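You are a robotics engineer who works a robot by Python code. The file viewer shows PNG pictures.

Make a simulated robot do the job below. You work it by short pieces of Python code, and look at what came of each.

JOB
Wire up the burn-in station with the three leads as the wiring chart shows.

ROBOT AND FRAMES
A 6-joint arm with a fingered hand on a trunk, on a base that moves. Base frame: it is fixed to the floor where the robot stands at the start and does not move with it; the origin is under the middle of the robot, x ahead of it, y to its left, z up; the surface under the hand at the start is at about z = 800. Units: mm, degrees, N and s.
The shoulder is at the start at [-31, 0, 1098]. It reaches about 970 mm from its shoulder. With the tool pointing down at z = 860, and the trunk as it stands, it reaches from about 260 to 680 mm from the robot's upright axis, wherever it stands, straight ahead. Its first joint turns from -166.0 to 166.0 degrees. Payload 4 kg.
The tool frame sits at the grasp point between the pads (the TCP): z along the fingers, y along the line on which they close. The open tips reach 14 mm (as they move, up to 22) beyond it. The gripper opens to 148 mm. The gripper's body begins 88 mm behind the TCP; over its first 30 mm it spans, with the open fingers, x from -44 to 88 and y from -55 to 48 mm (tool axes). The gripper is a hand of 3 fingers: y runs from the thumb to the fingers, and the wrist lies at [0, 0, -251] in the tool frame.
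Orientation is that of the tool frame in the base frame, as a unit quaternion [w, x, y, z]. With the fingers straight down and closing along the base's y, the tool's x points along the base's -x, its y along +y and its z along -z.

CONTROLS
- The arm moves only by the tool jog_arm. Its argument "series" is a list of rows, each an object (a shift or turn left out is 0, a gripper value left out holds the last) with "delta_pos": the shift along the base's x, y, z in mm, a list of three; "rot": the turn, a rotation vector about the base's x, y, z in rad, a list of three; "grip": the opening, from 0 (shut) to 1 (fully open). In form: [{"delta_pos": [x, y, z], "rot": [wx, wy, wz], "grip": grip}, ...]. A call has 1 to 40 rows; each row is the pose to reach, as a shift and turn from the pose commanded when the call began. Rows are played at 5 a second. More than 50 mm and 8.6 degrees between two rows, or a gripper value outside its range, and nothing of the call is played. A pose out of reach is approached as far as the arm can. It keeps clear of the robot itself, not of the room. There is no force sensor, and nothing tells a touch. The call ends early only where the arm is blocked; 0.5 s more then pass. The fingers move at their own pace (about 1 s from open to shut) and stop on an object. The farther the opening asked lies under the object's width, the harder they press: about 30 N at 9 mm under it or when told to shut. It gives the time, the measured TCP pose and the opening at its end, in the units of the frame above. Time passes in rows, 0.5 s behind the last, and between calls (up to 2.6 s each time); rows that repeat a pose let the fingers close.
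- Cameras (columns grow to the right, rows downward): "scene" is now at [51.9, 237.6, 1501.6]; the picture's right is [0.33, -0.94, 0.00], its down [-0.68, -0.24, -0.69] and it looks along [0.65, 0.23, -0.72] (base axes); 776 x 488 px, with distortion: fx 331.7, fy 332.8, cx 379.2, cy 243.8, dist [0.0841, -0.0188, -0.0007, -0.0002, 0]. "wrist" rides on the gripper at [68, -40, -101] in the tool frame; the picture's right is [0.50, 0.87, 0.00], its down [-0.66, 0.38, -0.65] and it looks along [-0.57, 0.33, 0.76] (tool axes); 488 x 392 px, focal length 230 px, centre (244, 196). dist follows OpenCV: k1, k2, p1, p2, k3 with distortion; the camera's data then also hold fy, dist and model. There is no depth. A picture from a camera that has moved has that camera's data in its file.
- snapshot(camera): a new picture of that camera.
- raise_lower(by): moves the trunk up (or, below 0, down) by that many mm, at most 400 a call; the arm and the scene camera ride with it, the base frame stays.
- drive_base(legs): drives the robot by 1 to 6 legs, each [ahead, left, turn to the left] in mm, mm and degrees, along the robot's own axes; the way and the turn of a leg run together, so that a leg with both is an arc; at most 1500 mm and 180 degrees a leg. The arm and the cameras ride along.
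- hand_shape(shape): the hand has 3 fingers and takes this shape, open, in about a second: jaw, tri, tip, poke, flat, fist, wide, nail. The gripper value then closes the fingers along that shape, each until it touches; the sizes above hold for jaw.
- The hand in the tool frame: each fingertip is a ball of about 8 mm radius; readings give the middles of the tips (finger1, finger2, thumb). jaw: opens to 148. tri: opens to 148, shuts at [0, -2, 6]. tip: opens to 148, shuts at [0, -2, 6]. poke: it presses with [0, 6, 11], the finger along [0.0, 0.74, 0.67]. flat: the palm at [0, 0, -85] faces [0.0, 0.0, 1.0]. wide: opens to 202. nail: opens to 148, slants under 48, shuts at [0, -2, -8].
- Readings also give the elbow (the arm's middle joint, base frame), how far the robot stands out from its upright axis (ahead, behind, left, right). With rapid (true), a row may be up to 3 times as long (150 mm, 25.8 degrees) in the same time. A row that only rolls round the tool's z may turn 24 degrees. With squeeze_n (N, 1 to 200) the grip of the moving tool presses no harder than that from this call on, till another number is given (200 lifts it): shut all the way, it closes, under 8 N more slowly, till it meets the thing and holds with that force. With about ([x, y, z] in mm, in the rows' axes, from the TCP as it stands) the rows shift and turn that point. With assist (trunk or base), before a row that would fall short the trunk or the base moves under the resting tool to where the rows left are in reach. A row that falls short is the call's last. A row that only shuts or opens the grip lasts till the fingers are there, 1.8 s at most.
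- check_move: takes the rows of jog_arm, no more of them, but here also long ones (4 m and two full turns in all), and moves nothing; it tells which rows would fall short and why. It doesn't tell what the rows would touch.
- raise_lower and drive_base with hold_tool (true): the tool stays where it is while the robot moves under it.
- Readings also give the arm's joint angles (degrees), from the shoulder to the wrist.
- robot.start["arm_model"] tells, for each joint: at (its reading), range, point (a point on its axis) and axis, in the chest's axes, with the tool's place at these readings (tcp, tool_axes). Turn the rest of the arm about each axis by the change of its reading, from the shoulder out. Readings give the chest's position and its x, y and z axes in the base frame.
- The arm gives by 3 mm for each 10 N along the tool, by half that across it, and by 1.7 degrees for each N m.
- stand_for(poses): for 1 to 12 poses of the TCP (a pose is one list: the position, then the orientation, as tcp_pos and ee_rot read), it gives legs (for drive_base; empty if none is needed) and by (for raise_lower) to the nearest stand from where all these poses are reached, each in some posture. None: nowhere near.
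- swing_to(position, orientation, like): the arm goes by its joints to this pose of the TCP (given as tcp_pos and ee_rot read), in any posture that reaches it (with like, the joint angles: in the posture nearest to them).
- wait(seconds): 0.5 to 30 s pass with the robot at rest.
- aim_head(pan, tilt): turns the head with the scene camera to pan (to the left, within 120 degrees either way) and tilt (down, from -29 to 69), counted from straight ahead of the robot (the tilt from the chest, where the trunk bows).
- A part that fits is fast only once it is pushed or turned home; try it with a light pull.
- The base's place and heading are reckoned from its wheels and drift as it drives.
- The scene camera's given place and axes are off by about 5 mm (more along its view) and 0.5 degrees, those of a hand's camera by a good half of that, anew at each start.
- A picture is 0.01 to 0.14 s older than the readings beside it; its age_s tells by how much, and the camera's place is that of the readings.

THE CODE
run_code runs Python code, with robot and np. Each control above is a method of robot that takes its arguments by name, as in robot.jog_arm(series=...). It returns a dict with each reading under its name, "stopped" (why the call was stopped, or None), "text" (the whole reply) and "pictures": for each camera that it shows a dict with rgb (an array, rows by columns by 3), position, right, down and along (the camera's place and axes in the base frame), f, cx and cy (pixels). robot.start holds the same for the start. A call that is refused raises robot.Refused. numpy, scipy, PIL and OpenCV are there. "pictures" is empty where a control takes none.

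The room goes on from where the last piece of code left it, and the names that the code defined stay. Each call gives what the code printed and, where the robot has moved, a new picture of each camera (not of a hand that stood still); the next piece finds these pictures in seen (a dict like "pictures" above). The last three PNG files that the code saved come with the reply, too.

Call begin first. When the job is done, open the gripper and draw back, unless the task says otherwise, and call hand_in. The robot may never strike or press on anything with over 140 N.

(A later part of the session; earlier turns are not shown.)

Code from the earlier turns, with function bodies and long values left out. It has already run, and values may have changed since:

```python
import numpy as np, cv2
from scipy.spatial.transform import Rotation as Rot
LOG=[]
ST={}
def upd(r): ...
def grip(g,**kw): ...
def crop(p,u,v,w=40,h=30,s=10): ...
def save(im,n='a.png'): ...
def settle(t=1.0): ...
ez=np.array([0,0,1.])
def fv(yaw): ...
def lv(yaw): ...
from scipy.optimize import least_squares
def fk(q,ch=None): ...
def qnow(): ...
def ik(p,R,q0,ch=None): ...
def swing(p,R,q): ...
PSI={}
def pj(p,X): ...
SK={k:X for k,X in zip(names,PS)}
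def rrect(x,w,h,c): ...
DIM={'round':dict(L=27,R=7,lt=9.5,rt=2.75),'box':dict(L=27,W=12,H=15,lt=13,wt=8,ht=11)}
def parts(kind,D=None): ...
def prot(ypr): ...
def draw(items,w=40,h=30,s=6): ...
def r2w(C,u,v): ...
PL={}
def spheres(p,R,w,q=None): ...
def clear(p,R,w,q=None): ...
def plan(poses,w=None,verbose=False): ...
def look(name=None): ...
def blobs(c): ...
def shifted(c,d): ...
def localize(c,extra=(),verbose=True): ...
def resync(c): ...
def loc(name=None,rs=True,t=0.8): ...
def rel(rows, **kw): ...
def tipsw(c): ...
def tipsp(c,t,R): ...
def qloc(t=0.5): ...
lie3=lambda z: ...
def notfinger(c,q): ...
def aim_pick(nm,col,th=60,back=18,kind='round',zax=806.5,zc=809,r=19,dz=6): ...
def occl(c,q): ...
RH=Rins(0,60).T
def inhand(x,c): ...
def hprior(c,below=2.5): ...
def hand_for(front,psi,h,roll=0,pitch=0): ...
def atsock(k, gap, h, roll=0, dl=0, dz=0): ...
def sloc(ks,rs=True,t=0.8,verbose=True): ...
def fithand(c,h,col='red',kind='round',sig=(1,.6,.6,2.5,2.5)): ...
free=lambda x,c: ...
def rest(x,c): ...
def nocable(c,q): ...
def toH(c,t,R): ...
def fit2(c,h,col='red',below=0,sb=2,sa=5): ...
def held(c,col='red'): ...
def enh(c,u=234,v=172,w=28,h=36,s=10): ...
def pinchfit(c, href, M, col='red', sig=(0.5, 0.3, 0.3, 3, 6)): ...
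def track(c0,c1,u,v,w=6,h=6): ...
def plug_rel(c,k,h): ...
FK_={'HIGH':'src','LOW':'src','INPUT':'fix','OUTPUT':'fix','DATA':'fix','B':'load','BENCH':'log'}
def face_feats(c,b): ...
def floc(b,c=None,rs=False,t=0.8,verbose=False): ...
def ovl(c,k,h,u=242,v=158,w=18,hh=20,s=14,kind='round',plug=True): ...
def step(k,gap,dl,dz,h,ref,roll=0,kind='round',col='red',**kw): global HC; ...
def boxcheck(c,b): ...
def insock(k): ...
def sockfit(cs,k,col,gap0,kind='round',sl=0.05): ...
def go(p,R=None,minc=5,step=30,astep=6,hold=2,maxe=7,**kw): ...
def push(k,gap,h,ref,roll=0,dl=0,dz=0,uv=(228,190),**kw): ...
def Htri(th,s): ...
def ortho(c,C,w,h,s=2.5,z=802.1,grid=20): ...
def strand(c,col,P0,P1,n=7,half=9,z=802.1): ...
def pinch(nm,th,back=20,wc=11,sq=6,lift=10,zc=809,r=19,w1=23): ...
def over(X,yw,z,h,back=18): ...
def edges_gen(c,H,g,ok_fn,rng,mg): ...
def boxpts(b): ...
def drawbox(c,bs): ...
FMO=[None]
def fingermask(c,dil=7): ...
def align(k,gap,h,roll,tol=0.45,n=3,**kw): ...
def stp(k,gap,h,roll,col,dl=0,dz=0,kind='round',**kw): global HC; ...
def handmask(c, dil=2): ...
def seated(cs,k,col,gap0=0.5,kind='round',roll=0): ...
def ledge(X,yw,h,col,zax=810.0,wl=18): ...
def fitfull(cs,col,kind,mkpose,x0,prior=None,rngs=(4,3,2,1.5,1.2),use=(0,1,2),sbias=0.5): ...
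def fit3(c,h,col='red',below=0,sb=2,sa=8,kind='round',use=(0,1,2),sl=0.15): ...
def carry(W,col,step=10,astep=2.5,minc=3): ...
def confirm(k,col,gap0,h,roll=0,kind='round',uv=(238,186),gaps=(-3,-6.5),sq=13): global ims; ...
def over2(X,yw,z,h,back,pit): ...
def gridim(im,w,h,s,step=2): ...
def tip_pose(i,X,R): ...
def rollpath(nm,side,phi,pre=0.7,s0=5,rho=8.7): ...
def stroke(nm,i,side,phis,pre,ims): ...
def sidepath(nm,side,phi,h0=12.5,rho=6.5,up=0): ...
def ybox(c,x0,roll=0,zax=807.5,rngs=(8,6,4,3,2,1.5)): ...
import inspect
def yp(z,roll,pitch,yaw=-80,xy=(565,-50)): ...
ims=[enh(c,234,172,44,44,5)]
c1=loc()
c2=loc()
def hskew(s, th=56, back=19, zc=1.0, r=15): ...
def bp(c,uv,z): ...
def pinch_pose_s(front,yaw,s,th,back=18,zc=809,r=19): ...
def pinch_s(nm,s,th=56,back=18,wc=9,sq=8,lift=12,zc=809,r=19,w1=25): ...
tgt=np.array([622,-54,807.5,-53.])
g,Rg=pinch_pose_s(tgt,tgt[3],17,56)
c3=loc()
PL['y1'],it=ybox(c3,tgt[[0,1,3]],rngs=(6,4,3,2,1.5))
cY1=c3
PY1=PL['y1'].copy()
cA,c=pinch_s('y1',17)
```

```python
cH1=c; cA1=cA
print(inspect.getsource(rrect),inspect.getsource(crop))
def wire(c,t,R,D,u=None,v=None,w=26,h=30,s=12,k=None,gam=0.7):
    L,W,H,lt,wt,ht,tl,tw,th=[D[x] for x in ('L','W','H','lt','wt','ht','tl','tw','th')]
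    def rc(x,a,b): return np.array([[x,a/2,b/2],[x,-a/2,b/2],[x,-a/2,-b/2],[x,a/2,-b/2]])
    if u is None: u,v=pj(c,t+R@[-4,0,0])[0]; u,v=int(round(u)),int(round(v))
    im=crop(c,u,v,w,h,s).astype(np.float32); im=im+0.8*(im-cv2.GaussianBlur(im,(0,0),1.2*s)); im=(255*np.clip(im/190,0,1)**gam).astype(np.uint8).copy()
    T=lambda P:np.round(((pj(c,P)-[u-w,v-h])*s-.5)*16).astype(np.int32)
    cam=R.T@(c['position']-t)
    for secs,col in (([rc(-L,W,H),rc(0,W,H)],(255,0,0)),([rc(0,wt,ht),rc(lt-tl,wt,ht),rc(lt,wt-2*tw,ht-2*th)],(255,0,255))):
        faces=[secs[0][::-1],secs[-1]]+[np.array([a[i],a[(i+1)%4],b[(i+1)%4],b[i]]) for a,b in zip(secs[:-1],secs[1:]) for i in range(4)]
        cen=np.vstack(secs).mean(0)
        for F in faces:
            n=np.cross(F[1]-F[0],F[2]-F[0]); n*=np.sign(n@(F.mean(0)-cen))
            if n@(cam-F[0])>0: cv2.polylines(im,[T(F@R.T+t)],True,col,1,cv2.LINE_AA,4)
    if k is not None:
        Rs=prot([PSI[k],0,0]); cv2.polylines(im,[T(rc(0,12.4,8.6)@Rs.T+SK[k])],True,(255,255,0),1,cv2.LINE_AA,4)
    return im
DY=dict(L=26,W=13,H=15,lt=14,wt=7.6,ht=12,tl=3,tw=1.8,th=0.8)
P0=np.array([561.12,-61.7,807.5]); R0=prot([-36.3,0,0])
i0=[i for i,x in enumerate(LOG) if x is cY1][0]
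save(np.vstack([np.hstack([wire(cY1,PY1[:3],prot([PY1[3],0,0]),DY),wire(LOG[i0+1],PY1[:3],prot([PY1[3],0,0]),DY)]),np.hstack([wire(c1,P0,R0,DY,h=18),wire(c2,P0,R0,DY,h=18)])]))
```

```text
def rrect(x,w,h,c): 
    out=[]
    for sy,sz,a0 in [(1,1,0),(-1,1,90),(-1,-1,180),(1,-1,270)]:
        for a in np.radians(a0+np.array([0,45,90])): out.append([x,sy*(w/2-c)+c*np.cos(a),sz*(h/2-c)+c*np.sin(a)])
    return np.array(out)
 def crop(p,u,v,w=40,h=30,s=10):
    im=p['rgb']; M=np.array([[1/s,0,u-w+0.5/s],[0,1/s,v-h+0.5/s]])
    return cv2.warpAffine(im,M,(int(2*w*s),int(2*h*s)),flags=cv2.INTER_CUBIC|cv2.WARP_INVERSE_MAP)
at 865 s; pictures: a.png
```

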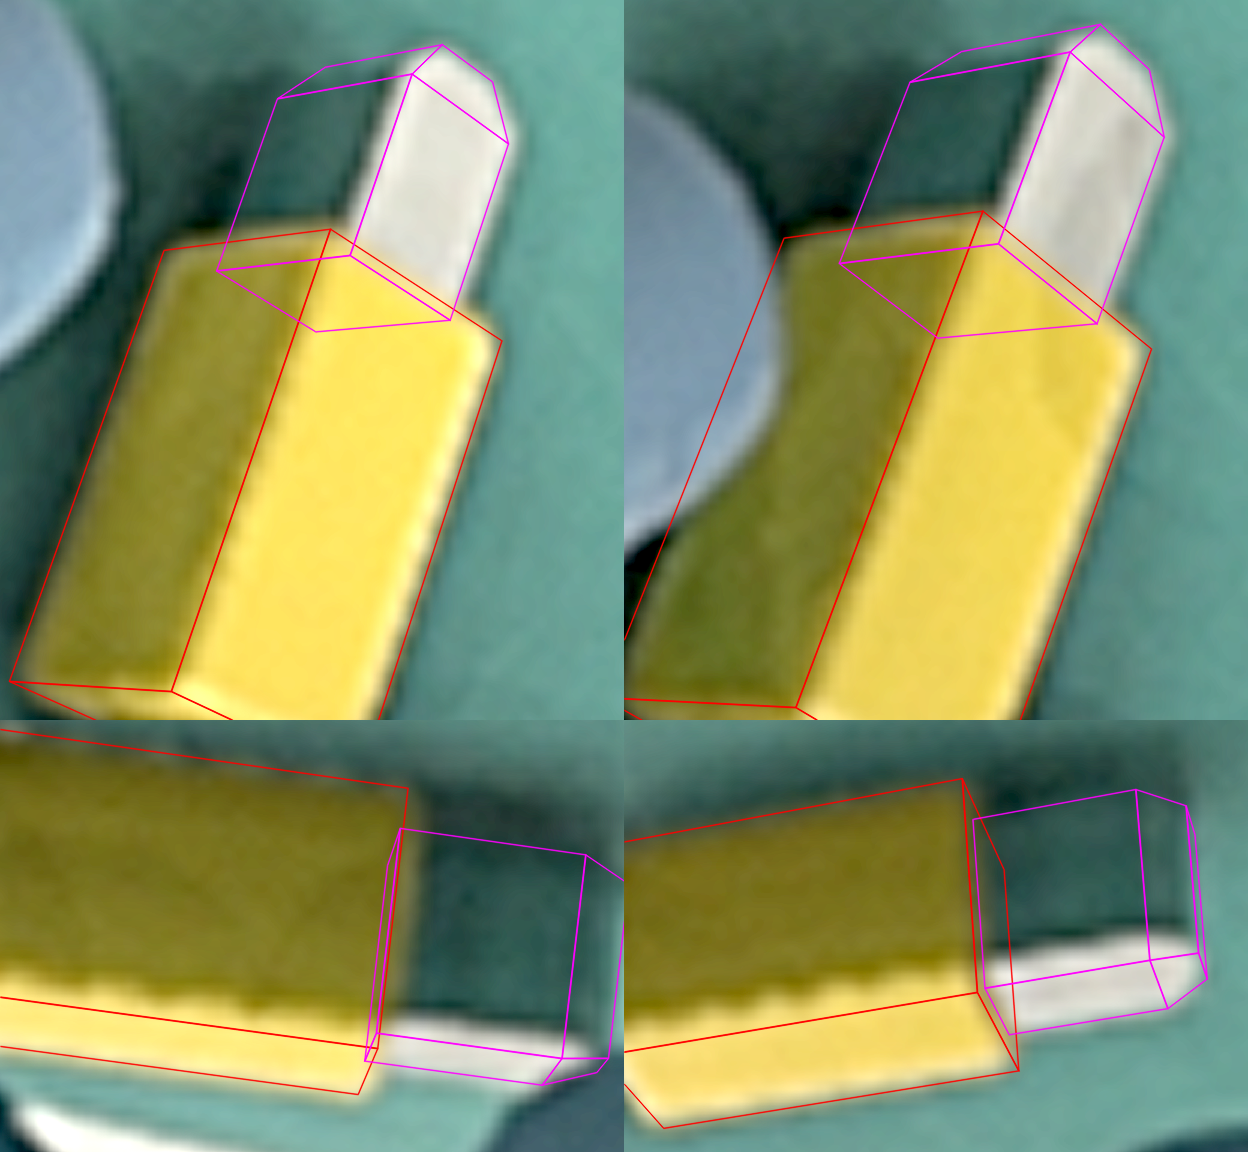

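```python
DIM['box'].update(lt=14,wt=8)
_parts=parts
def parts(kind,D=None):
    P=_parts(kind,D)
    if kind=='box':
        D=DIM['box']; P[1]=np.vstack([rrect(0,D['wt'],D['ht'],.6),rrect(D['lt']-3,D['wt'],D['ht'],.6),rrect(D['lt'],D['wt']-3.6,D['ht']-1.8,.3)])
    return P
DY['wt']=8
def toH6(c,t,R):
    tt=RH.T@c['aR'].T@(np.array(t)-c['ap']); e=Rot.from_matrix(RH.T@c['aR'].T@R).as_euler('ZYX',degrees=True); return np.r_[tt,e[0],-e[1],e[2]]
h0=toH6(cA1,PY1[:3],prot([PY1[3],0,0])); print(h0)
def fit6(c,h,use=(0,1,2),sr=3,sa=8,sl=0.2,below=None,sb=1.5,rngs=(4,3,2,1.5,1.2)):
    T=c['tips']@RH; Mm=(T[1]+T[2])/2
    l0=prot(h[3:6]).T@(Mm-h[:3]); below=l0[2] if below is None else below
    def pr(x):
        l=prot(x[3:6]).T@(Mm-x[:3]); return np.array([l[1]/sl,(l[2]-below)/sb,(l[0]-l0[0])/4,(x[3]-h[3])/sa,(x[4]-h[4])/sa,(x[5]-h[5])/sr])
    FMO[0]=handmask(c,1); x,sd,it,e=fitfull([c],'yellow','box',inhand,h,prior=pr,use=use,rngs=rngs); FMO[0]=None
    print('inhand',x,sd,'bias',round(e,2),len(it[0][2]),'tips',((T-x[:3])@prot(x[3:6])).round(1).tolist()); return x,it
h1,it=fit6(cH1,h0)
save(np.hstack([wire(cH1,*inhand(h1,cH1),DY,u=236,v=174,w=24,h=38,s=12),draw([it[0]],w=24,h=38,s=12)]))
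```

```text
[17.15  5.36 -9.88 17.11  3.83 -1.2 ]
inhand [16.94  0.86 -9.16  2.99  0.22 -3.32] [0.28 0.23 0.3  0.46 0.47 2.  ] bias 0.01 56 tips [[-12.8, -0.5, 13.9], [-17.0, -11.5, 0.5], [-15.5, 11.7, 1.6]]
at 865 s; pictures: a.png
```

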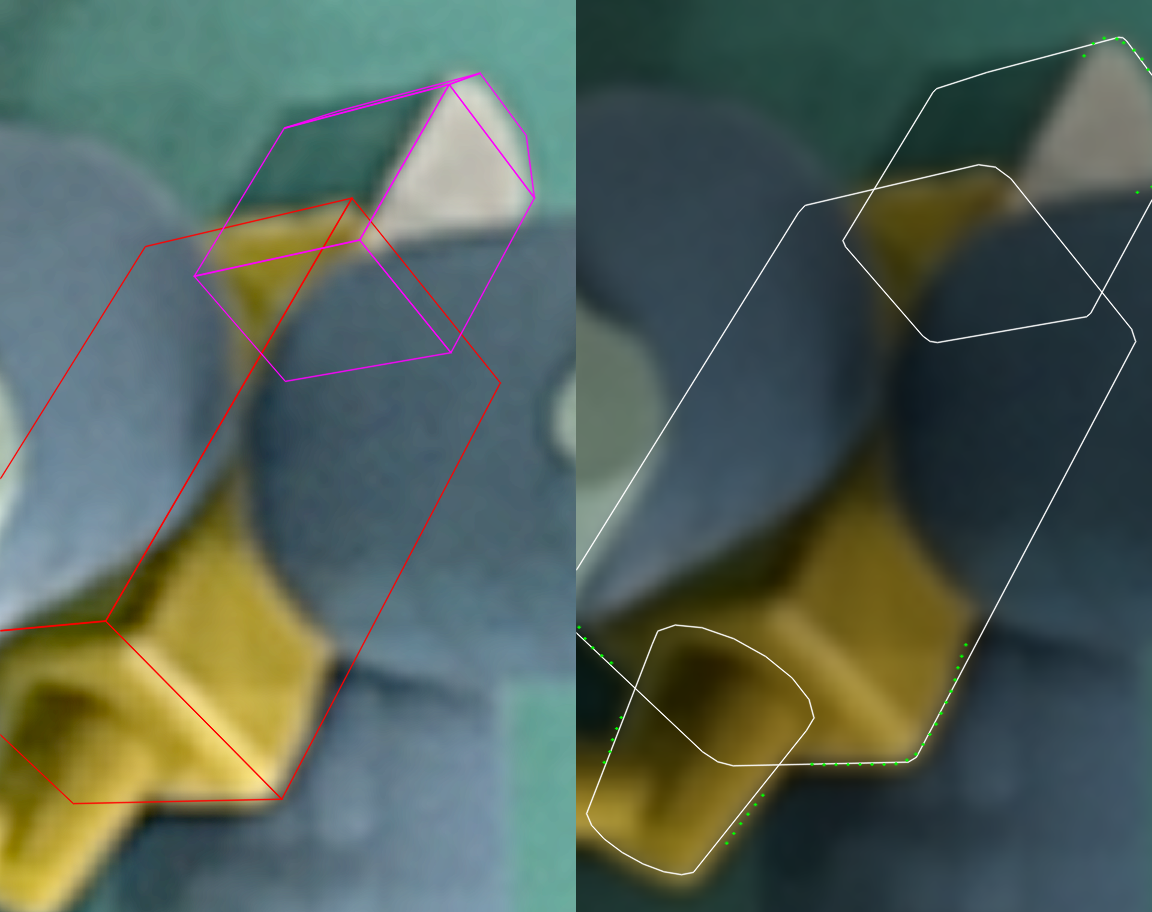

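```python
hS=h1.copy(); hS[5]=-1.5
def attip(k,depth,h,phi,dl=0,dz=0,roll=90,dyaw=0):
    # blade-tip centre `depth` mm inside the mouth, plug nose-down by phi
    Rw=prot([PSI[k]+dyaw,-phi,roll]); tip=SK[k]+depth*fv(PSI[k])+dl*lv(PSI[k])+dz*ez
    return hand_for(tip-14*Rw[:,0],PSI[k]+dyaw,h,roll=roll,pitch=-phi)
for k,q0 in (('DATA',[-23,65,96,142,61,-12]),('BENCH',[19,79,55,87,73,24])):
  for phi in (10,12,14):
    p,R=attip(k,3,hS,phi); q,e=ik(p,R,np.array(q0,float)); print(k,phi,q.round(0),[(round(float(a),1),b,c_) for a,b,c_ in clear(p,R,13,q)[:4]])
def jpath(qa,qb,pa,pb,n,bump=0):
    out=[];q=qa.copy()
    for s in np.linspace(0,1,n+1):
        w=qa[3:]+(qb[3:]-qa[3:])*s; pt=pa+(pb-pa)*s+bump*4*s*(1-s)
        q=np.r_[least_squares(lambda x:fk(np.r_[x,w])[0]-pt,q[:3]).x,w]; p,R,_=fk(q); out.append((p,R,q))
    return out
pA=ST['cp']+[-30,40,90]; RA=ST['cR'].copy(); qA,_=ik(pA,RA,qnow())
pC,RC=attip('DATA',-60,hS,20,dz=45); qC,_=ik(pC,RC,np.array([-23,65,96,142,61,-12.]))
JP=jpath(qA,qC,pA,pC,20,bump=np.array([-10,0,25.]))
for p,R,q in JP:
    Rw=R@RH@prot(hS[3:6]); e=Rot.from_matrix(Rw).as_euler('ZYX',degrees=True); cl=clear(p,R,13,q)[0]
    print(p.round(0),q.round(0),'plug ypr',e.round(0)*[1,-1,1],round(cl[0]),cl[1:])
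```

```text
DATA 10 [-25.  67.  97. 151.  69. -19.] [(7.0, 'f2kn', 'table'), (7.1, 'f1tip', 'fix'), (14.8, 'thtip', 'fix'), (16.2, 'f1dj', 'fix')]
DATA 12 [-25.  66.  98. 150.  67. -18.] [(7.0, 'f1tip', 'fix'), (10.1, 'f2kn', 'table'), (14.2, 'thtip', 'fix'), (16.0, 'f1dj', 'fix')]
DATA 14 [-25.  65.  98. 150.  65. -16.] [(6.9, 'f1tip', 'fix'), (13.2, 'f2kn', 'table'), (13.6, 'thtip', 'fix'), (15.8, 'f1dj', 'fix')]
BENCH 10 [20. 78. 61. 96. 75. 14.] [(6.9, 'f2kn', 'table'), (7.3, 'f1tip', 'log'), (15.1, 'thtip', 'log'), (16.6, 'f1dj', 'log')]
BENCH 12 [20. 77. 62. 95. 74. 15.] [(7.3, 'f1tip', 'log'), (10.0, 'f2kn', 'table'), (14.5, 'thtip', 'log'), (16.4, 'f1dj', 'log')]
BENCH 14 [19. 76. 63. 93. 73. 17.] [(7.1, 'f1tip', 'log'), (13.1, 'f2kn', 'table'), (13.8, 'thtip', 'log'), (16.2, 'f1dj', 'log')]
[580.  -0. 922.] [-20.  44. 107. 101. -60.  32.] plug ypr [-64.  -4.  -1.] 105 ('f2tip', 'table')
[577.  20. 926.] [-20.  41. 109. 104. -53.  30.] plug ypr [-62. -10.   1.] 108 ('f2tip', 'table')
[574.  40. 929.] [-21.  37. 111. 106. -47.  28.] plug ypr [-59. -16.   3.] 111 ('f2tip', 'table')
[571.  60. 932.] [-20.  34. 112. 109. -41.  25.] plug ypr [-56. -21.   6.] 113 ('f2tip', 'table')
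[568.  81. 934.] [-20.  32. 114. 111. -35.  23.] plug ypr [-52. -27.  10.] 115 ('f2tip', 'table')
[566. 101. 936.] [-20.  30. 115. 113. -29.  20.] plug ypr [-48. -31.  14.] 117 ('f2tip', 'table')
[564. 121. 937.] [-19.  28. 117. 116. -23.  18.] plug ypr [-43. -35.  19.] 118 ('f2tip', 'table')
[562. 142. 937.] [-19.  27. 118. 118. -16.  16.] plug ypr [-38. -39.  24.] 118 ('f2tip', 'table')
[560. 162. 937.] [-18.  27. 119. 121. -10.  13.] plug ypr [-32. -41.  30.] 118 ('f2tip', 'table')
[558. 182. 937.] [-18.  27. 120. 123.  -4.  11.] plug ypr [-25. -43.  37.] 118 ('f2tip', 'table')
[557. 202. 936.] [-18.  27. 121. 126.   2.   9.] plug ypr [-18. -44.  44.] 117 ('f2tip', 'table')
[556. 223. 935.] [-18.  28. 121. 128.   8.   6.] plug ypr [-12. -45.  51.] 115 ('f2tip', 'table')
[555. 243. 933.] [-18.  29. 122. 131.  14.   4.] plug ypr [ -5. -44.  57.] 113 ('f2tip', 'table')
[554. 263. 931.] [-18.  31. 122. 133.  21.   1.] plug ypr [  1. -43.  64.] 111 ('f2tip', 'table')
[553. 283. 928.] [-18.  33. 122. 136.  27.  -1.] plug ypr [  6. -41.  69.] 108 ('f2tip', 'table')
[553. 304. 924.] [-19.  35. 122. 138.  33.  -3.] plug ypr [ 10. -39.  74.] 105 ('f2tip', 'table')
[553. 324. 921.] [-20.  38. 121. 141.  39.  -6.] plug ypr [ 14. -36.  79.] 101 ('f2tip', 'table')
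[553. 344. 916.] [-21.  41. 121. 143.  45.  -8.] plug ypr [ 17. -32.  82.] 96 ('f2tip', 'table')
[553. 364. 911.] [-23.  45. 119. 145.  51. -11.] plug ypr [ 20. -29.  85.] 88 ('f2kn', 'table')
[553. 385. 906.] [-24.  48. 118. 148.  58. -13.] plug ypr [ 21. -25.  88.] 78 ('f2kn', 'table')
[554. 405. 900.] [-26.  53. 115. 150.  64. -15.] plug ypr [ 22. -20.  90.] 68 ('f2kn', 'table')
at 865 s; pictures: none, as the robot has not moved
```

```python
c=carry([(ST['cp']+[-8,10,35],ST['cR'].copy())]+[JP[i][:2] for i in (0,3,5,7)],'yellow')
print(ST['r']['joint angles'])
```

```text
[602.11 -30.33 867.33] [-16.  53. 101.  96. -57.  35.] 32.2 ('f2tip', 'table') None
[580.11  -0.33 922.33] [-20.  44. 107. 101. -60.  32.] 68.0 ('f2tip', 'table') None
[571.06  60.47 931.76] [-20.  34. 112. 109. -41.  25.] 107.4 ('f2tip', 'table') None
[566.03 101.   935.55] [-20.  30. 115. 113. -29.  20.] 114.6 ('f2tip', 'table') None
[561.8  141.54 937.34] [-19.  27. 118. 118. -16.  16.] 117.0 ('f2tip', 'table') None
((np.float64(32.16345250764857), 'f2tip', 'table'), None)
14.4 0.3
14.4 0.3
15.6 0.28
13.7 0.25
14.4 0.27
[-18.8, 27.1, 0.0, 117.6, 119.3, -16.7, 14.8]
at 874 s; pictures: scene, wrist, a.png
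```

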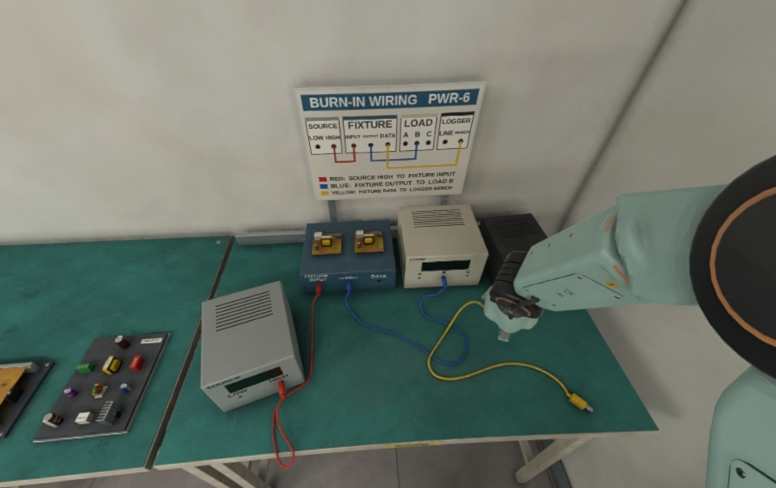

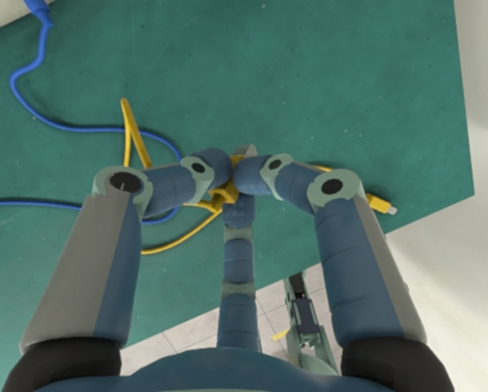

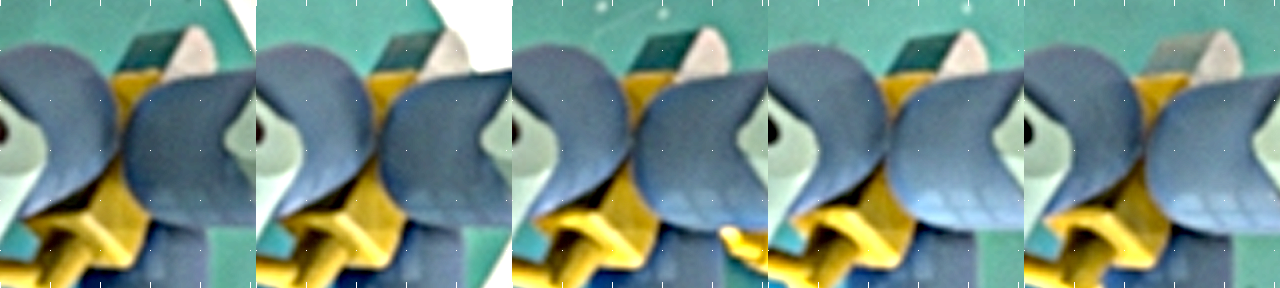

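```python
cH2=c; h2,it=fit6(cH2,hS)
save(np.hstack([wire(cH2,*inhand(h2,cH2),DY,u=238,v=174,w=24,h=38,s=12),draw([it[0]],w=28,h=38,s=12)]),'b.png')
swing(*JP[13]); c=look(); print(ST['r']['width'],ST['r']['chest position'])
```

```text
inhand [17.27  0.38 -9.66  2.53  0.53  5.06] [0.23 0.15 0.23 0.35 0.41 1.52] bias -0.24 68 tips [[-12.4, 0.4, 13.8], [-17.5, -12.3, 2.2], [-15.8, 12.2, 0.5]]
Traceback (most recent call last):
  File "code135", line 4, in <module>
    swing(*JP[13]); c=look(); print(ST['r']['width'],ST['r']['chest position'])
    ~~~~~^^^^^^^^^
  File "code10", line 5, in swing
    r=upd(robot.swing_to(position=[float(x) for x in p],orientation=R2q(R),like=[float(x) for x in like])); settle(0.5); ST['cp']=np.array(p,float);ST['cR']=R.copy(); print(ST['p'],ST['r']['joint angles']); return r
          ~~~~~~~~~~~~~~^^^^^^^^^^^^^^^^^^^^^^^^^^^^^^^^^^^^^^^^^^^^^^^^^^^^^^^^^^^^^^^^^^^^^^^^^^^^^^^^^
Refused: it found no way there; nothing moved
at 874 s; pictures: scene, wrist, b.png
```

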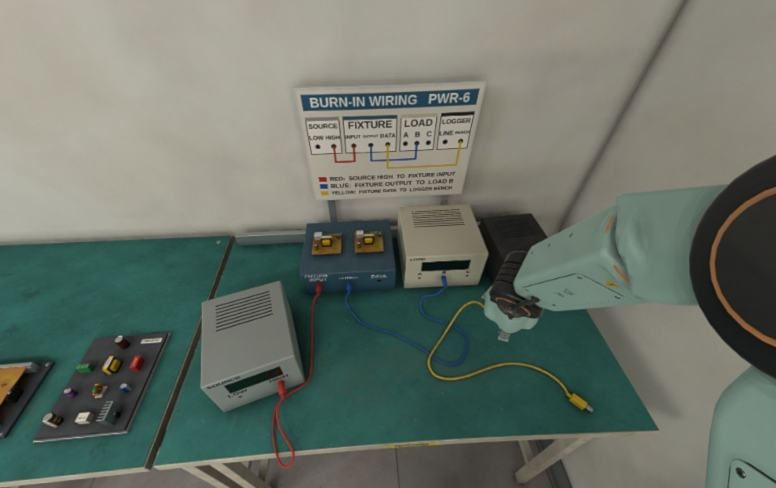

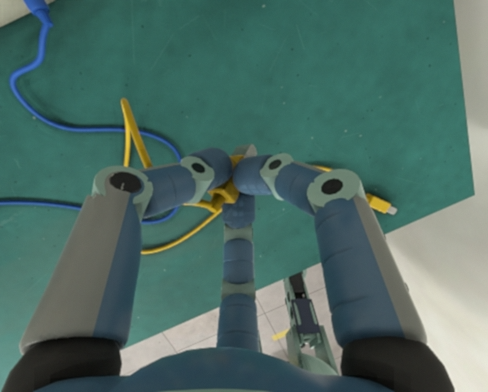

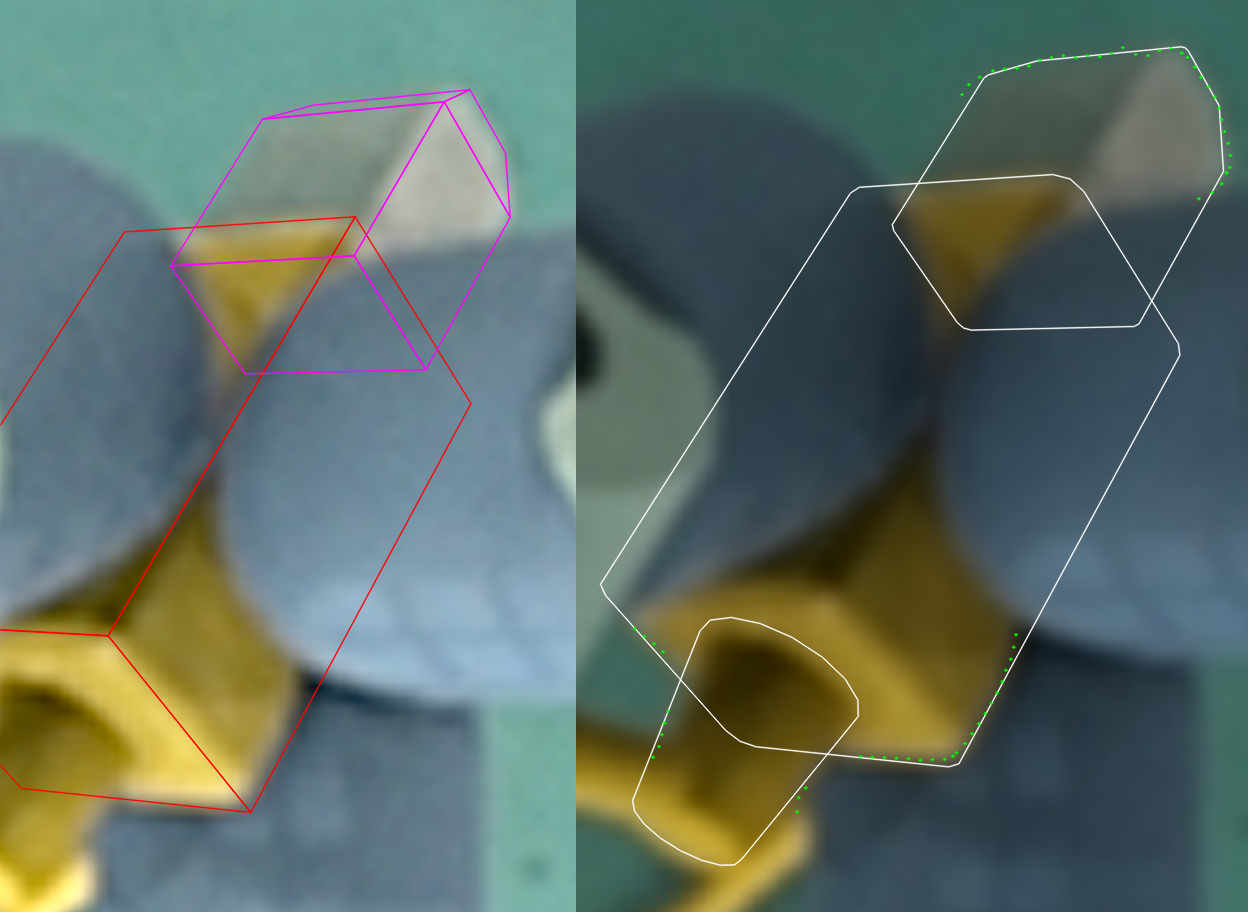

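```python
def jrows(qb,n):
    qa=qnow(); p0,R0,_=fk(qa); rows=[]
    for s in np.arange(1,n+1)/n:
        p,R,_=fk(qa+(qb-qa)*s); rows.append({'delta_pos':(p-p0).tolist(),'rot':Rot.from_matrix(R@R0.T).as_rotvec().tolist()})
    return rows
def jgo(qb,n):
    rows=jrows(qb,n); r=upd(robot.jog_arm(series=rows+[rows[-1]]*2)); ST['cp']=ST['cp']+np.array(rows[-1]['delta_pos']); ST['cR']=Rot.from_rotvec(rows[-1]['rot']).as_matrix()@ST['cR']; print(r['stopped'],r['joint angles'],ST['p']-ST['cp'],r['width']); return r
rows=jrows(JP[13][2],7); print(robot.check_move(series=rows)['text'])
```

```text
every row is in reach
fingertips at the last pose, as now bent (base frame): [[558.0, 261.0, 929.0], [544.0, 268.0, 920.0], [559.0, 278.0, 934.0]]
at 874 s; pictures: scene, wrist
```

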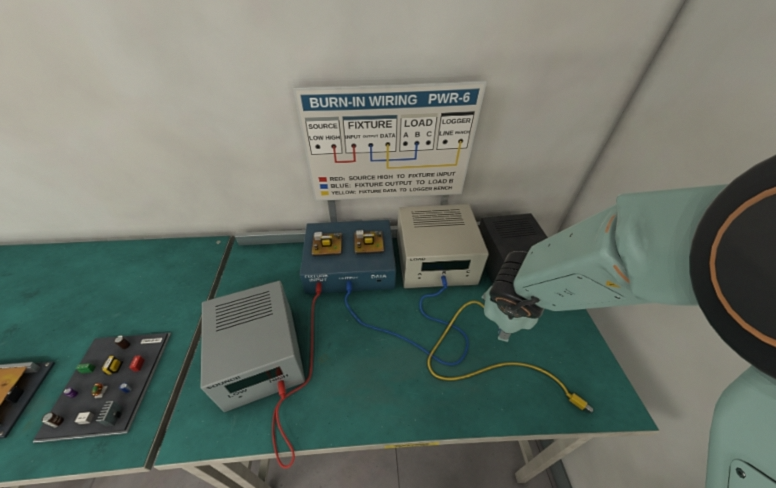

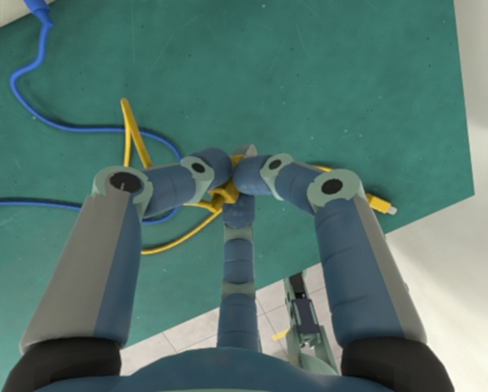

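```python
r=jgo(JP[13][2],8); print(r['chest position'])
```

```text
None [-18.2, 30.9, 0.0, 121.9, 133.1, 20.5, 1.5] [-0.62  1.2   1.19] 16.0
[15.1, 24.1, 1155.5]
at 876 s; pictures: scene, wrist
```

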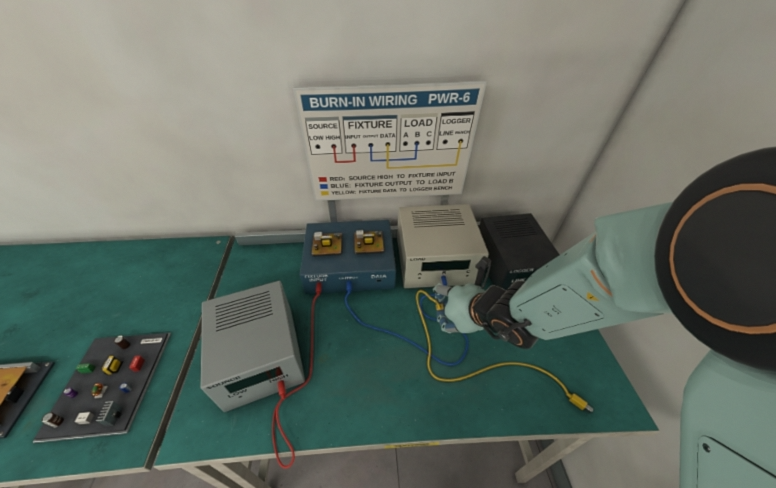

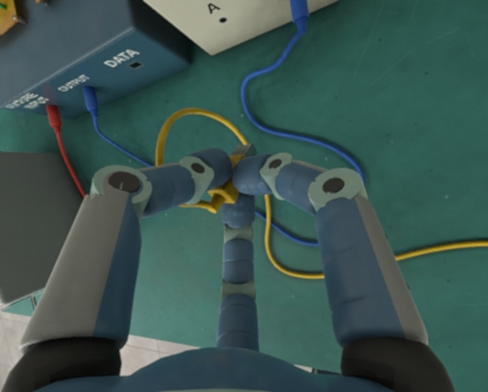

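```python
c=carry([JP[i][:2] for i in (15,17,19,20)],'yellow'); print(ST['r']['joint angles'])
```

```text
[552.87 303.66 924.5 ] [-19.  35. 122. 138.  33.  -3.] 103.8 ('f2tip', 'table') None
[552.64 344.2  916.29] [-21.  41. 121. 143.  45.  -8.] 95.5 ('f2tip', 'table') None
[553.21 384.73 906.08] [-24.  48. 118. 148.  58. -13.] 77.7 ('f2kn', 'table') None
[553.79 404.99 900.22] [-26.  53. 115. 150.  64. -15.] 66.9 ('f2kn', 'table') None
((np.float64(66.87718365593605), 'f2kn', 'table'), None)
15.2 0.29
13.5 0.29
14.1 0.26
15.2 0.21
[-25.6, 52.3, 0.0, 115.4, 149.7, 63.6, -15.0]
at 882 s; pictures: scene, wrist, a.png
```

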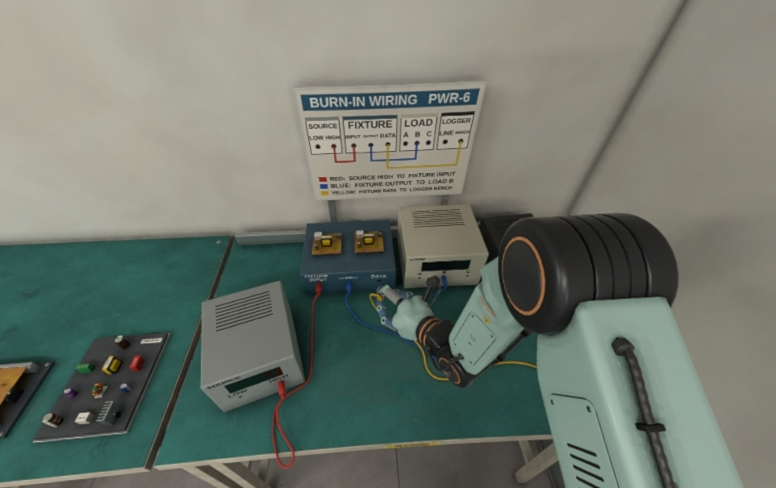

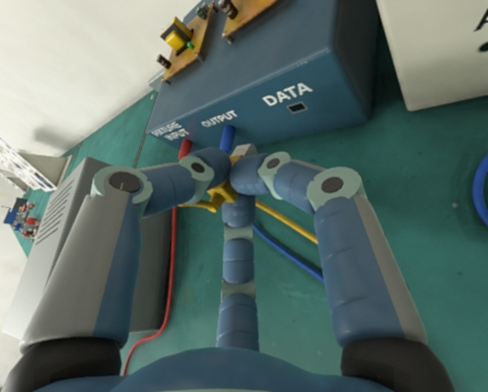

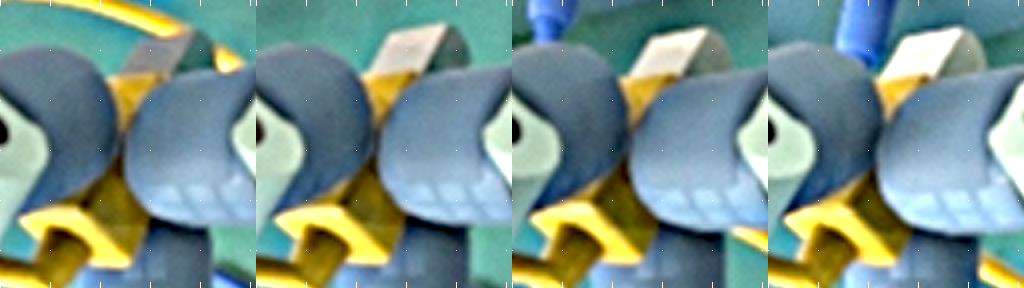

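```python
cH3=c
sc=robot.snapshot(camera='scene')['pictures']['scene']
save(cv2.resize(sc['rgb'][265:385,335:475],None,fx=7,fy=7,interpolation=cv2.INTER_CUBIC),'b.png')
save(crop(c,240,190,90,70,6))
for uv in [(260,204),(290,222),(316,240)]:
    print(uv,[bp(c,np.array(uv),z).round(0).tolist() for z in (802.5,820,840)])
for uv in [(256,228),(290,258),(320,278)]: print('blue',bp(c,np.array(uv),802.5).round(0))
p,R=attip('DATA',3,hS,12)
for nm,cc,rad in spheres(p,R,13)[:15]: print(nm,cc.round(0),round(cc[2]-rad-800,1))
```

```text
(260, 204) [[3846624.0, -56337918.0, 802.0], [3692785.0, -54084460.0, 820.0], [3692750.0, -54083974.0, 840.0]]
(290, 222) [[4493470.0, -56290038.0, 802.0], [4324949.0, -54178674.0, 820.0], [3594864.0, -45031663.0, 840.0]]
(316, 240) [[5434805.0, -56206982.0, 802.0], [5271737.0, -54520287.0, 820.0], [5434767.0, -56206563.0, 840.0]]
blue [  8262764. -58143702.       802.]
blue [ 10570064. -57768861.       802.]
blue [ 12431922. -62011548.       802.]
f1tip [626. 424. 848.] 39.6
f1dj [626. 400. 850.] 41.0
f1kn [627. 365. 852.] 41.4
f1pr [604. 349. 859.] 48.0
f1base [589. 332. 864.] 48.4
f2tip [606. 437. 839.] 30.8
f2dj [585. 425. 832.] 23.1
f2kn [556. 409. 821.] 10.1
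f2pr [546. 385. 833.] 22.5
f2base [533. 366. 840.] 24.1
thtip [612. 439. 863.] 55.0
thdj [598. 429. 881.] 72.4
thkn [578. 416. 907.] 96.2
thpr [564. 391. 904.] 92.7
thbase [551. 371. 907.] 91.0
at 882 s; pictures: b.png, a.png
```

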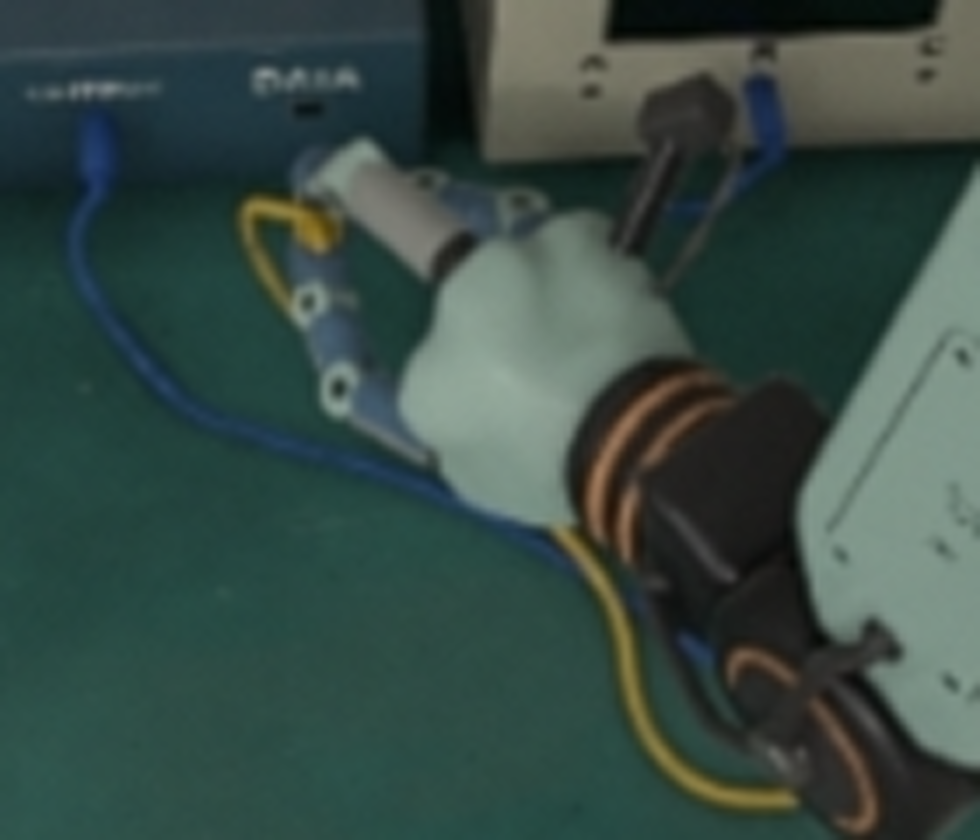

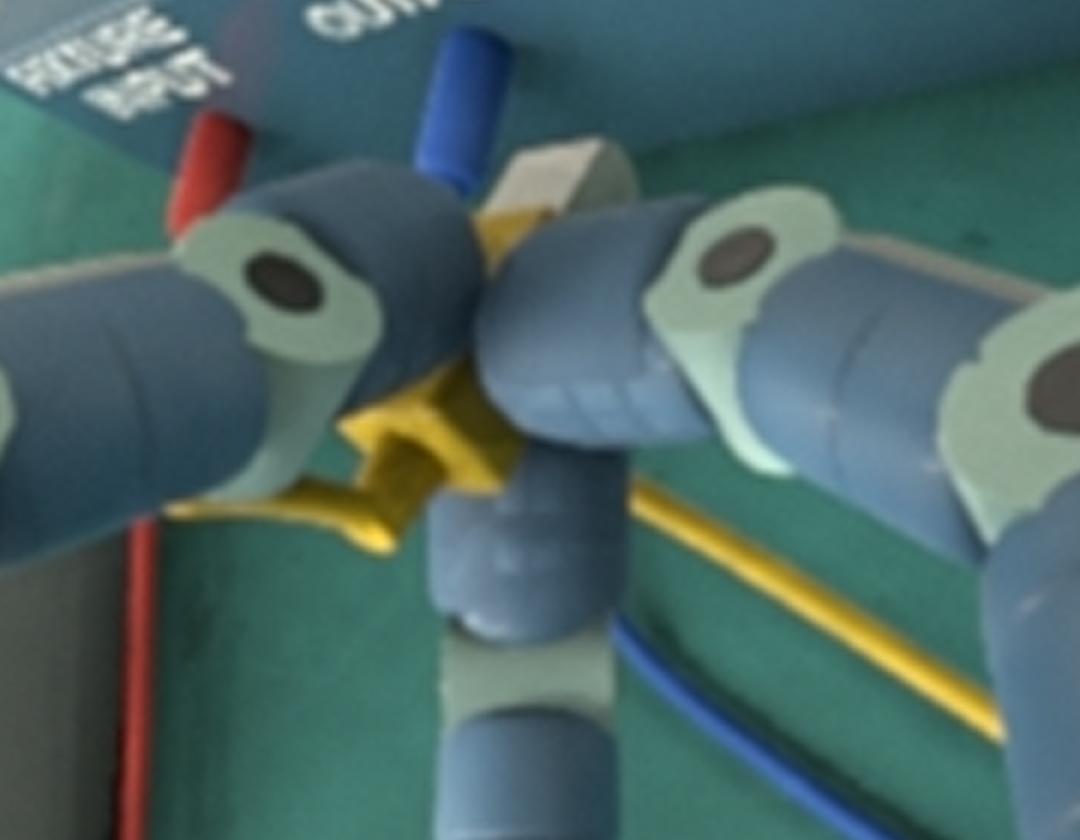

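```python
h3,it=fit6(cH3,np.r_[h2[:5],1.0]); hS=h3.copy()
go(*attip('DATA',-35,hS,15,dz=15),step=6,astep=2); go(*attip('DATA',-15,hS,13),step=4,astep=2); c=floc('fix',rs=True,verbose=True); cH4=c
h4,it=fit6(c,np.r_[h3[:5],1.0])
def tiprel(k,h,c):
    t,R=inhand(h,c); Rs=prot([PSI[k],0,0]); e=Rot.from_matrix(Rs.T@R).as_euler('ZYX',degrees=True); return Rs.T@(t+14*R[:,0]-SK[k]),e*[1,-1,1]
print(tiprel('DATA',h4,c))
save(wire(c,*inhand(h4,c),DY,u=248,v=165,w=36,h=46,s=11,k='DATA'))
```

```text
inhand [17.45  0.95 -9.85  3.16  0.83  2.33] [0.23 0.15 0.25 0.34 0.4  1.34] bias -0.18 70 tips [[-14.7, 2.0, 13.7], [-17.2, -11.9, 1.9], [-15.9, 11.8, 1.3]]
loc n 14 shift [ 0.54  0.63 -0.28 -0.1  -0.05 -0.02] med 0.1
inhand [ 17.55   0.46 -10.13   1.84   0.05   0.44] [0.25 0.17 0.32 0.35 0.53 1.35] bias -0.41 54 tips [[-14.4, 0.8, 15.7], [-17.0, -11.8, 1.5], [-16.3, 11.9, 1.8]]
(array([-13.86,   0.33,  -0.97]), array([  0.78, -14.37,  88.11]))
at 886 s; pictures: scene, wrist, a.png
```

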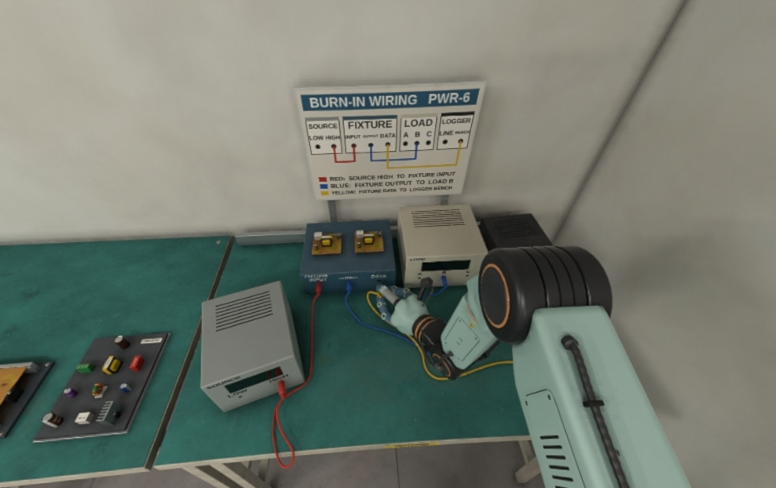

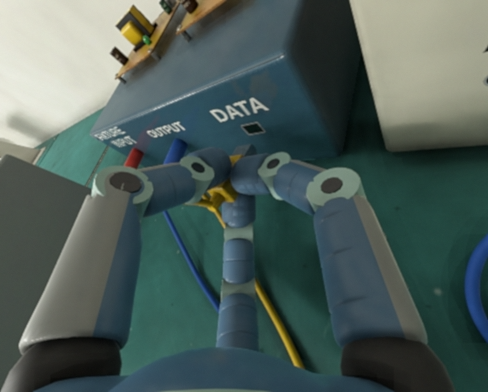

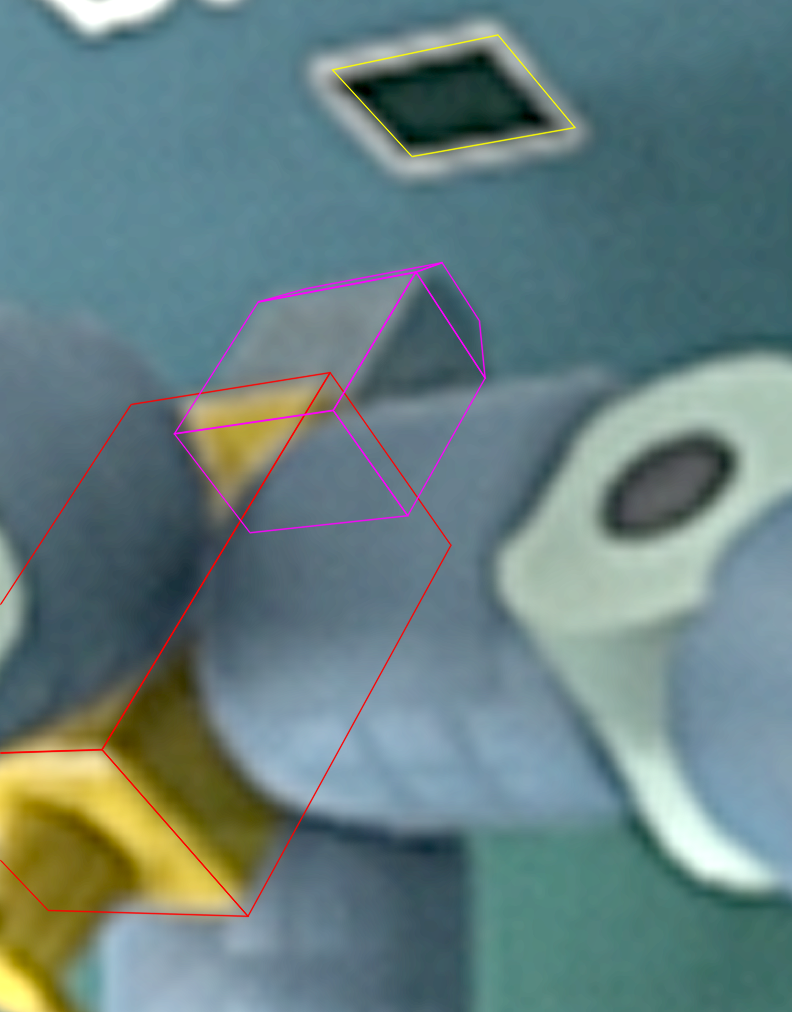

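```python
hS=np.array([17.47,0.6,-9.95,2.4,0.4,1.2]); HC=hS.copy()
def fit6b(c,h,use=(0,2),sa=4):
    T=c['tips']@RH; Mm=(T[1]+T[2])/2; l0=prot(h[3:6]).T@(Mm-h[:3])
    def pr(x):
        l=prot(x[3:6]).T@(Mm-x[:3]); return np.array([l[1]/0.3,(l[2]-1.6)/0.8,(l[0]-l0[0])/3,(x[3]-h[3])/sa,(x[4]-h[4])/sa,(x[5]-h[5])/2])
    FMO[0]=handmask(c,1); x,sd,it,e=fitfull([c],'yellow','box',inhand,h,prior=pr,use=use); FMO[0]=None
    return x,((T-x[:3])@prot(x[3:6])).round(1).tolist()
def ystep(k,pose,minc=1,rs=False,use=(0,2),hp=None,t=0.6,sa=4,**kw):
    global HC
    go(*pose,minc=minc,step=1.5,astep=1.2,maxe=12,**kw); c=floc(FK_[k],t=t); lag=prot([PSI[k],0,0]).T@(c['ap']-ST['cp'])
    if rs: resync(c)
    HC,tp=fit6b(c,HC if hp is None else hp,use,sa); a,b=tiprel(k,HC,c); a0,b0=tiprel(k,hS,c)
    print('err',lag.round(1),'| rigid tip',a0.round(1),'| fit tip',a.round(1),'ang',b.round(1),'h',HC.round(1),'w',ST['r']['width'],tp,'kn',round([x[0] for x in clear(c['ap'],c['aR'],13) if x[1:]==('f2kn','table')][0],1))
    ims.append(wire(c,*inhand(HC,c),DY,u=240,v=168,w=24,h=40,s=8,k=k)); return c
ims=[]
c=ystep('DATA',attip('DATA',-7,hS,12.5),rs=True,use=(0,1,2),hp=hS)
c=ystep('DATA',attip('DATA',-2,hS,12.5),rs=True,use=(0,1,2),hp=hS)
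save(np.hstack(ims))
```

```text
err [-1.1  0.1  1.4] | rigid tip [-8.2  0.2  1.2] | fit tip [-7.8 -0.9  2. ] ang [ -2.1 -11.2  86.4] h [17.7  1.1 -9.4  3.8  2.7 -1.8] w 14.5 [[-13.9, 0.1, 15.6], [-17.5, -11.9, 1.1], [-15.9, 11.8, 2.2]] kn 12.4
err [ 0.4  0.6 -0.1] | rigid tip [-1.5  0.6  0.1] | fit tip [-1.5  1.5 -0.3] ang [  1.2 -13.   90.4] h [ 17.6   0.5 -10.6   1.7  -1.    1. ] w 14.5 [[-14.8, 0.9, 15.8], [-17.0, -11.9, 1.8], [-16.4, 11.9, 1.8]] kn 10.5
at 890 s; pictures: scene, wrist, a.png
```

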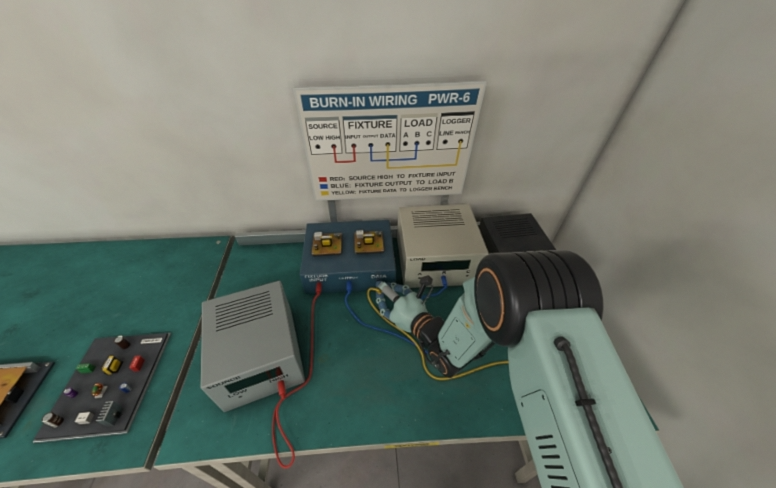

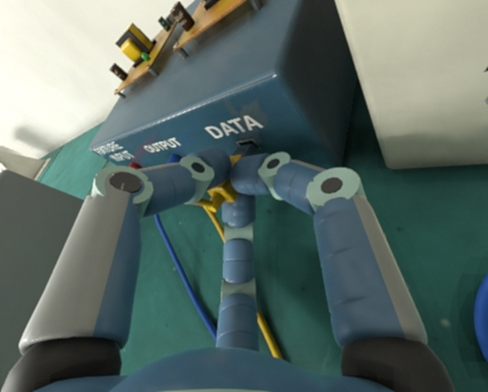

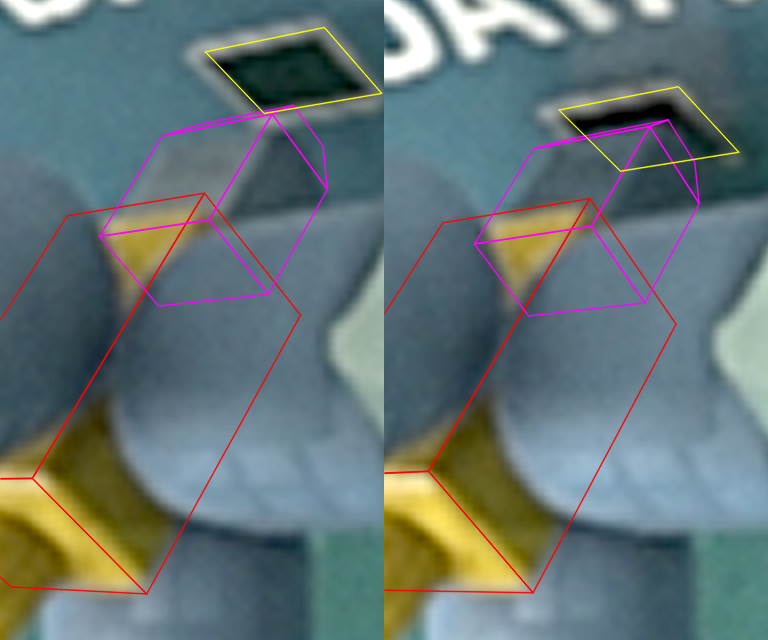

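```python
cR0=c; ims=[]; HC=hS.copy()
c=ystep('DATA',attip('DATA',1.2,hS,12.5,dz=-0.2),hp=hS); print(track(cR0,c,222,198),track(cR0,c,236,159))
c=ystep('DATA',attip('DATA',3.5,hS,12.5,dz=-0.5),hp=hS); print(track(cR0,c,222,198),track(cR0,c,236,159))
save(np.hstack(ims))
```

```text
err [ 0.1 -0.6  0.1] | rigid tip [ 1.4 -0.7 -0.2] | fit tip [1.7 0.2 0.7] ang [  1.  -11.   89.7] h [ 17.5   1.2 -10.6   4.2  -0.8   0.8] w 14.5 [[-14.7, 0.7, 15.9], [-17.5, -11.9, 1.7], [-15.9, 11.8, 1.9]] kn 10.9
(array([0.5 , 0.38]), 0.99) (array([-0.38, -0.5 ]), 0.97)
err [-1.  -0.8  0.7] | rigid tip [ 2.5 -0.8  0. ] | fit tip [ 2.3 -0.1  1.3] ang [  1.  -10.5  89.8] h [ 17.    1.3 -10.4   4.6  -0.7   0.9] w 14.6 [[-15.7, -0.3, 14.1], [-17.1, -11.8, 1.6], [-15.2, 11.9, 1.7]] kn 11.2
(array([0.25, 1.  ]), 0.99) (array([-0.12,  0.38]), 0.93)
at 893 s; pictures: scene, wrist, a.png
```

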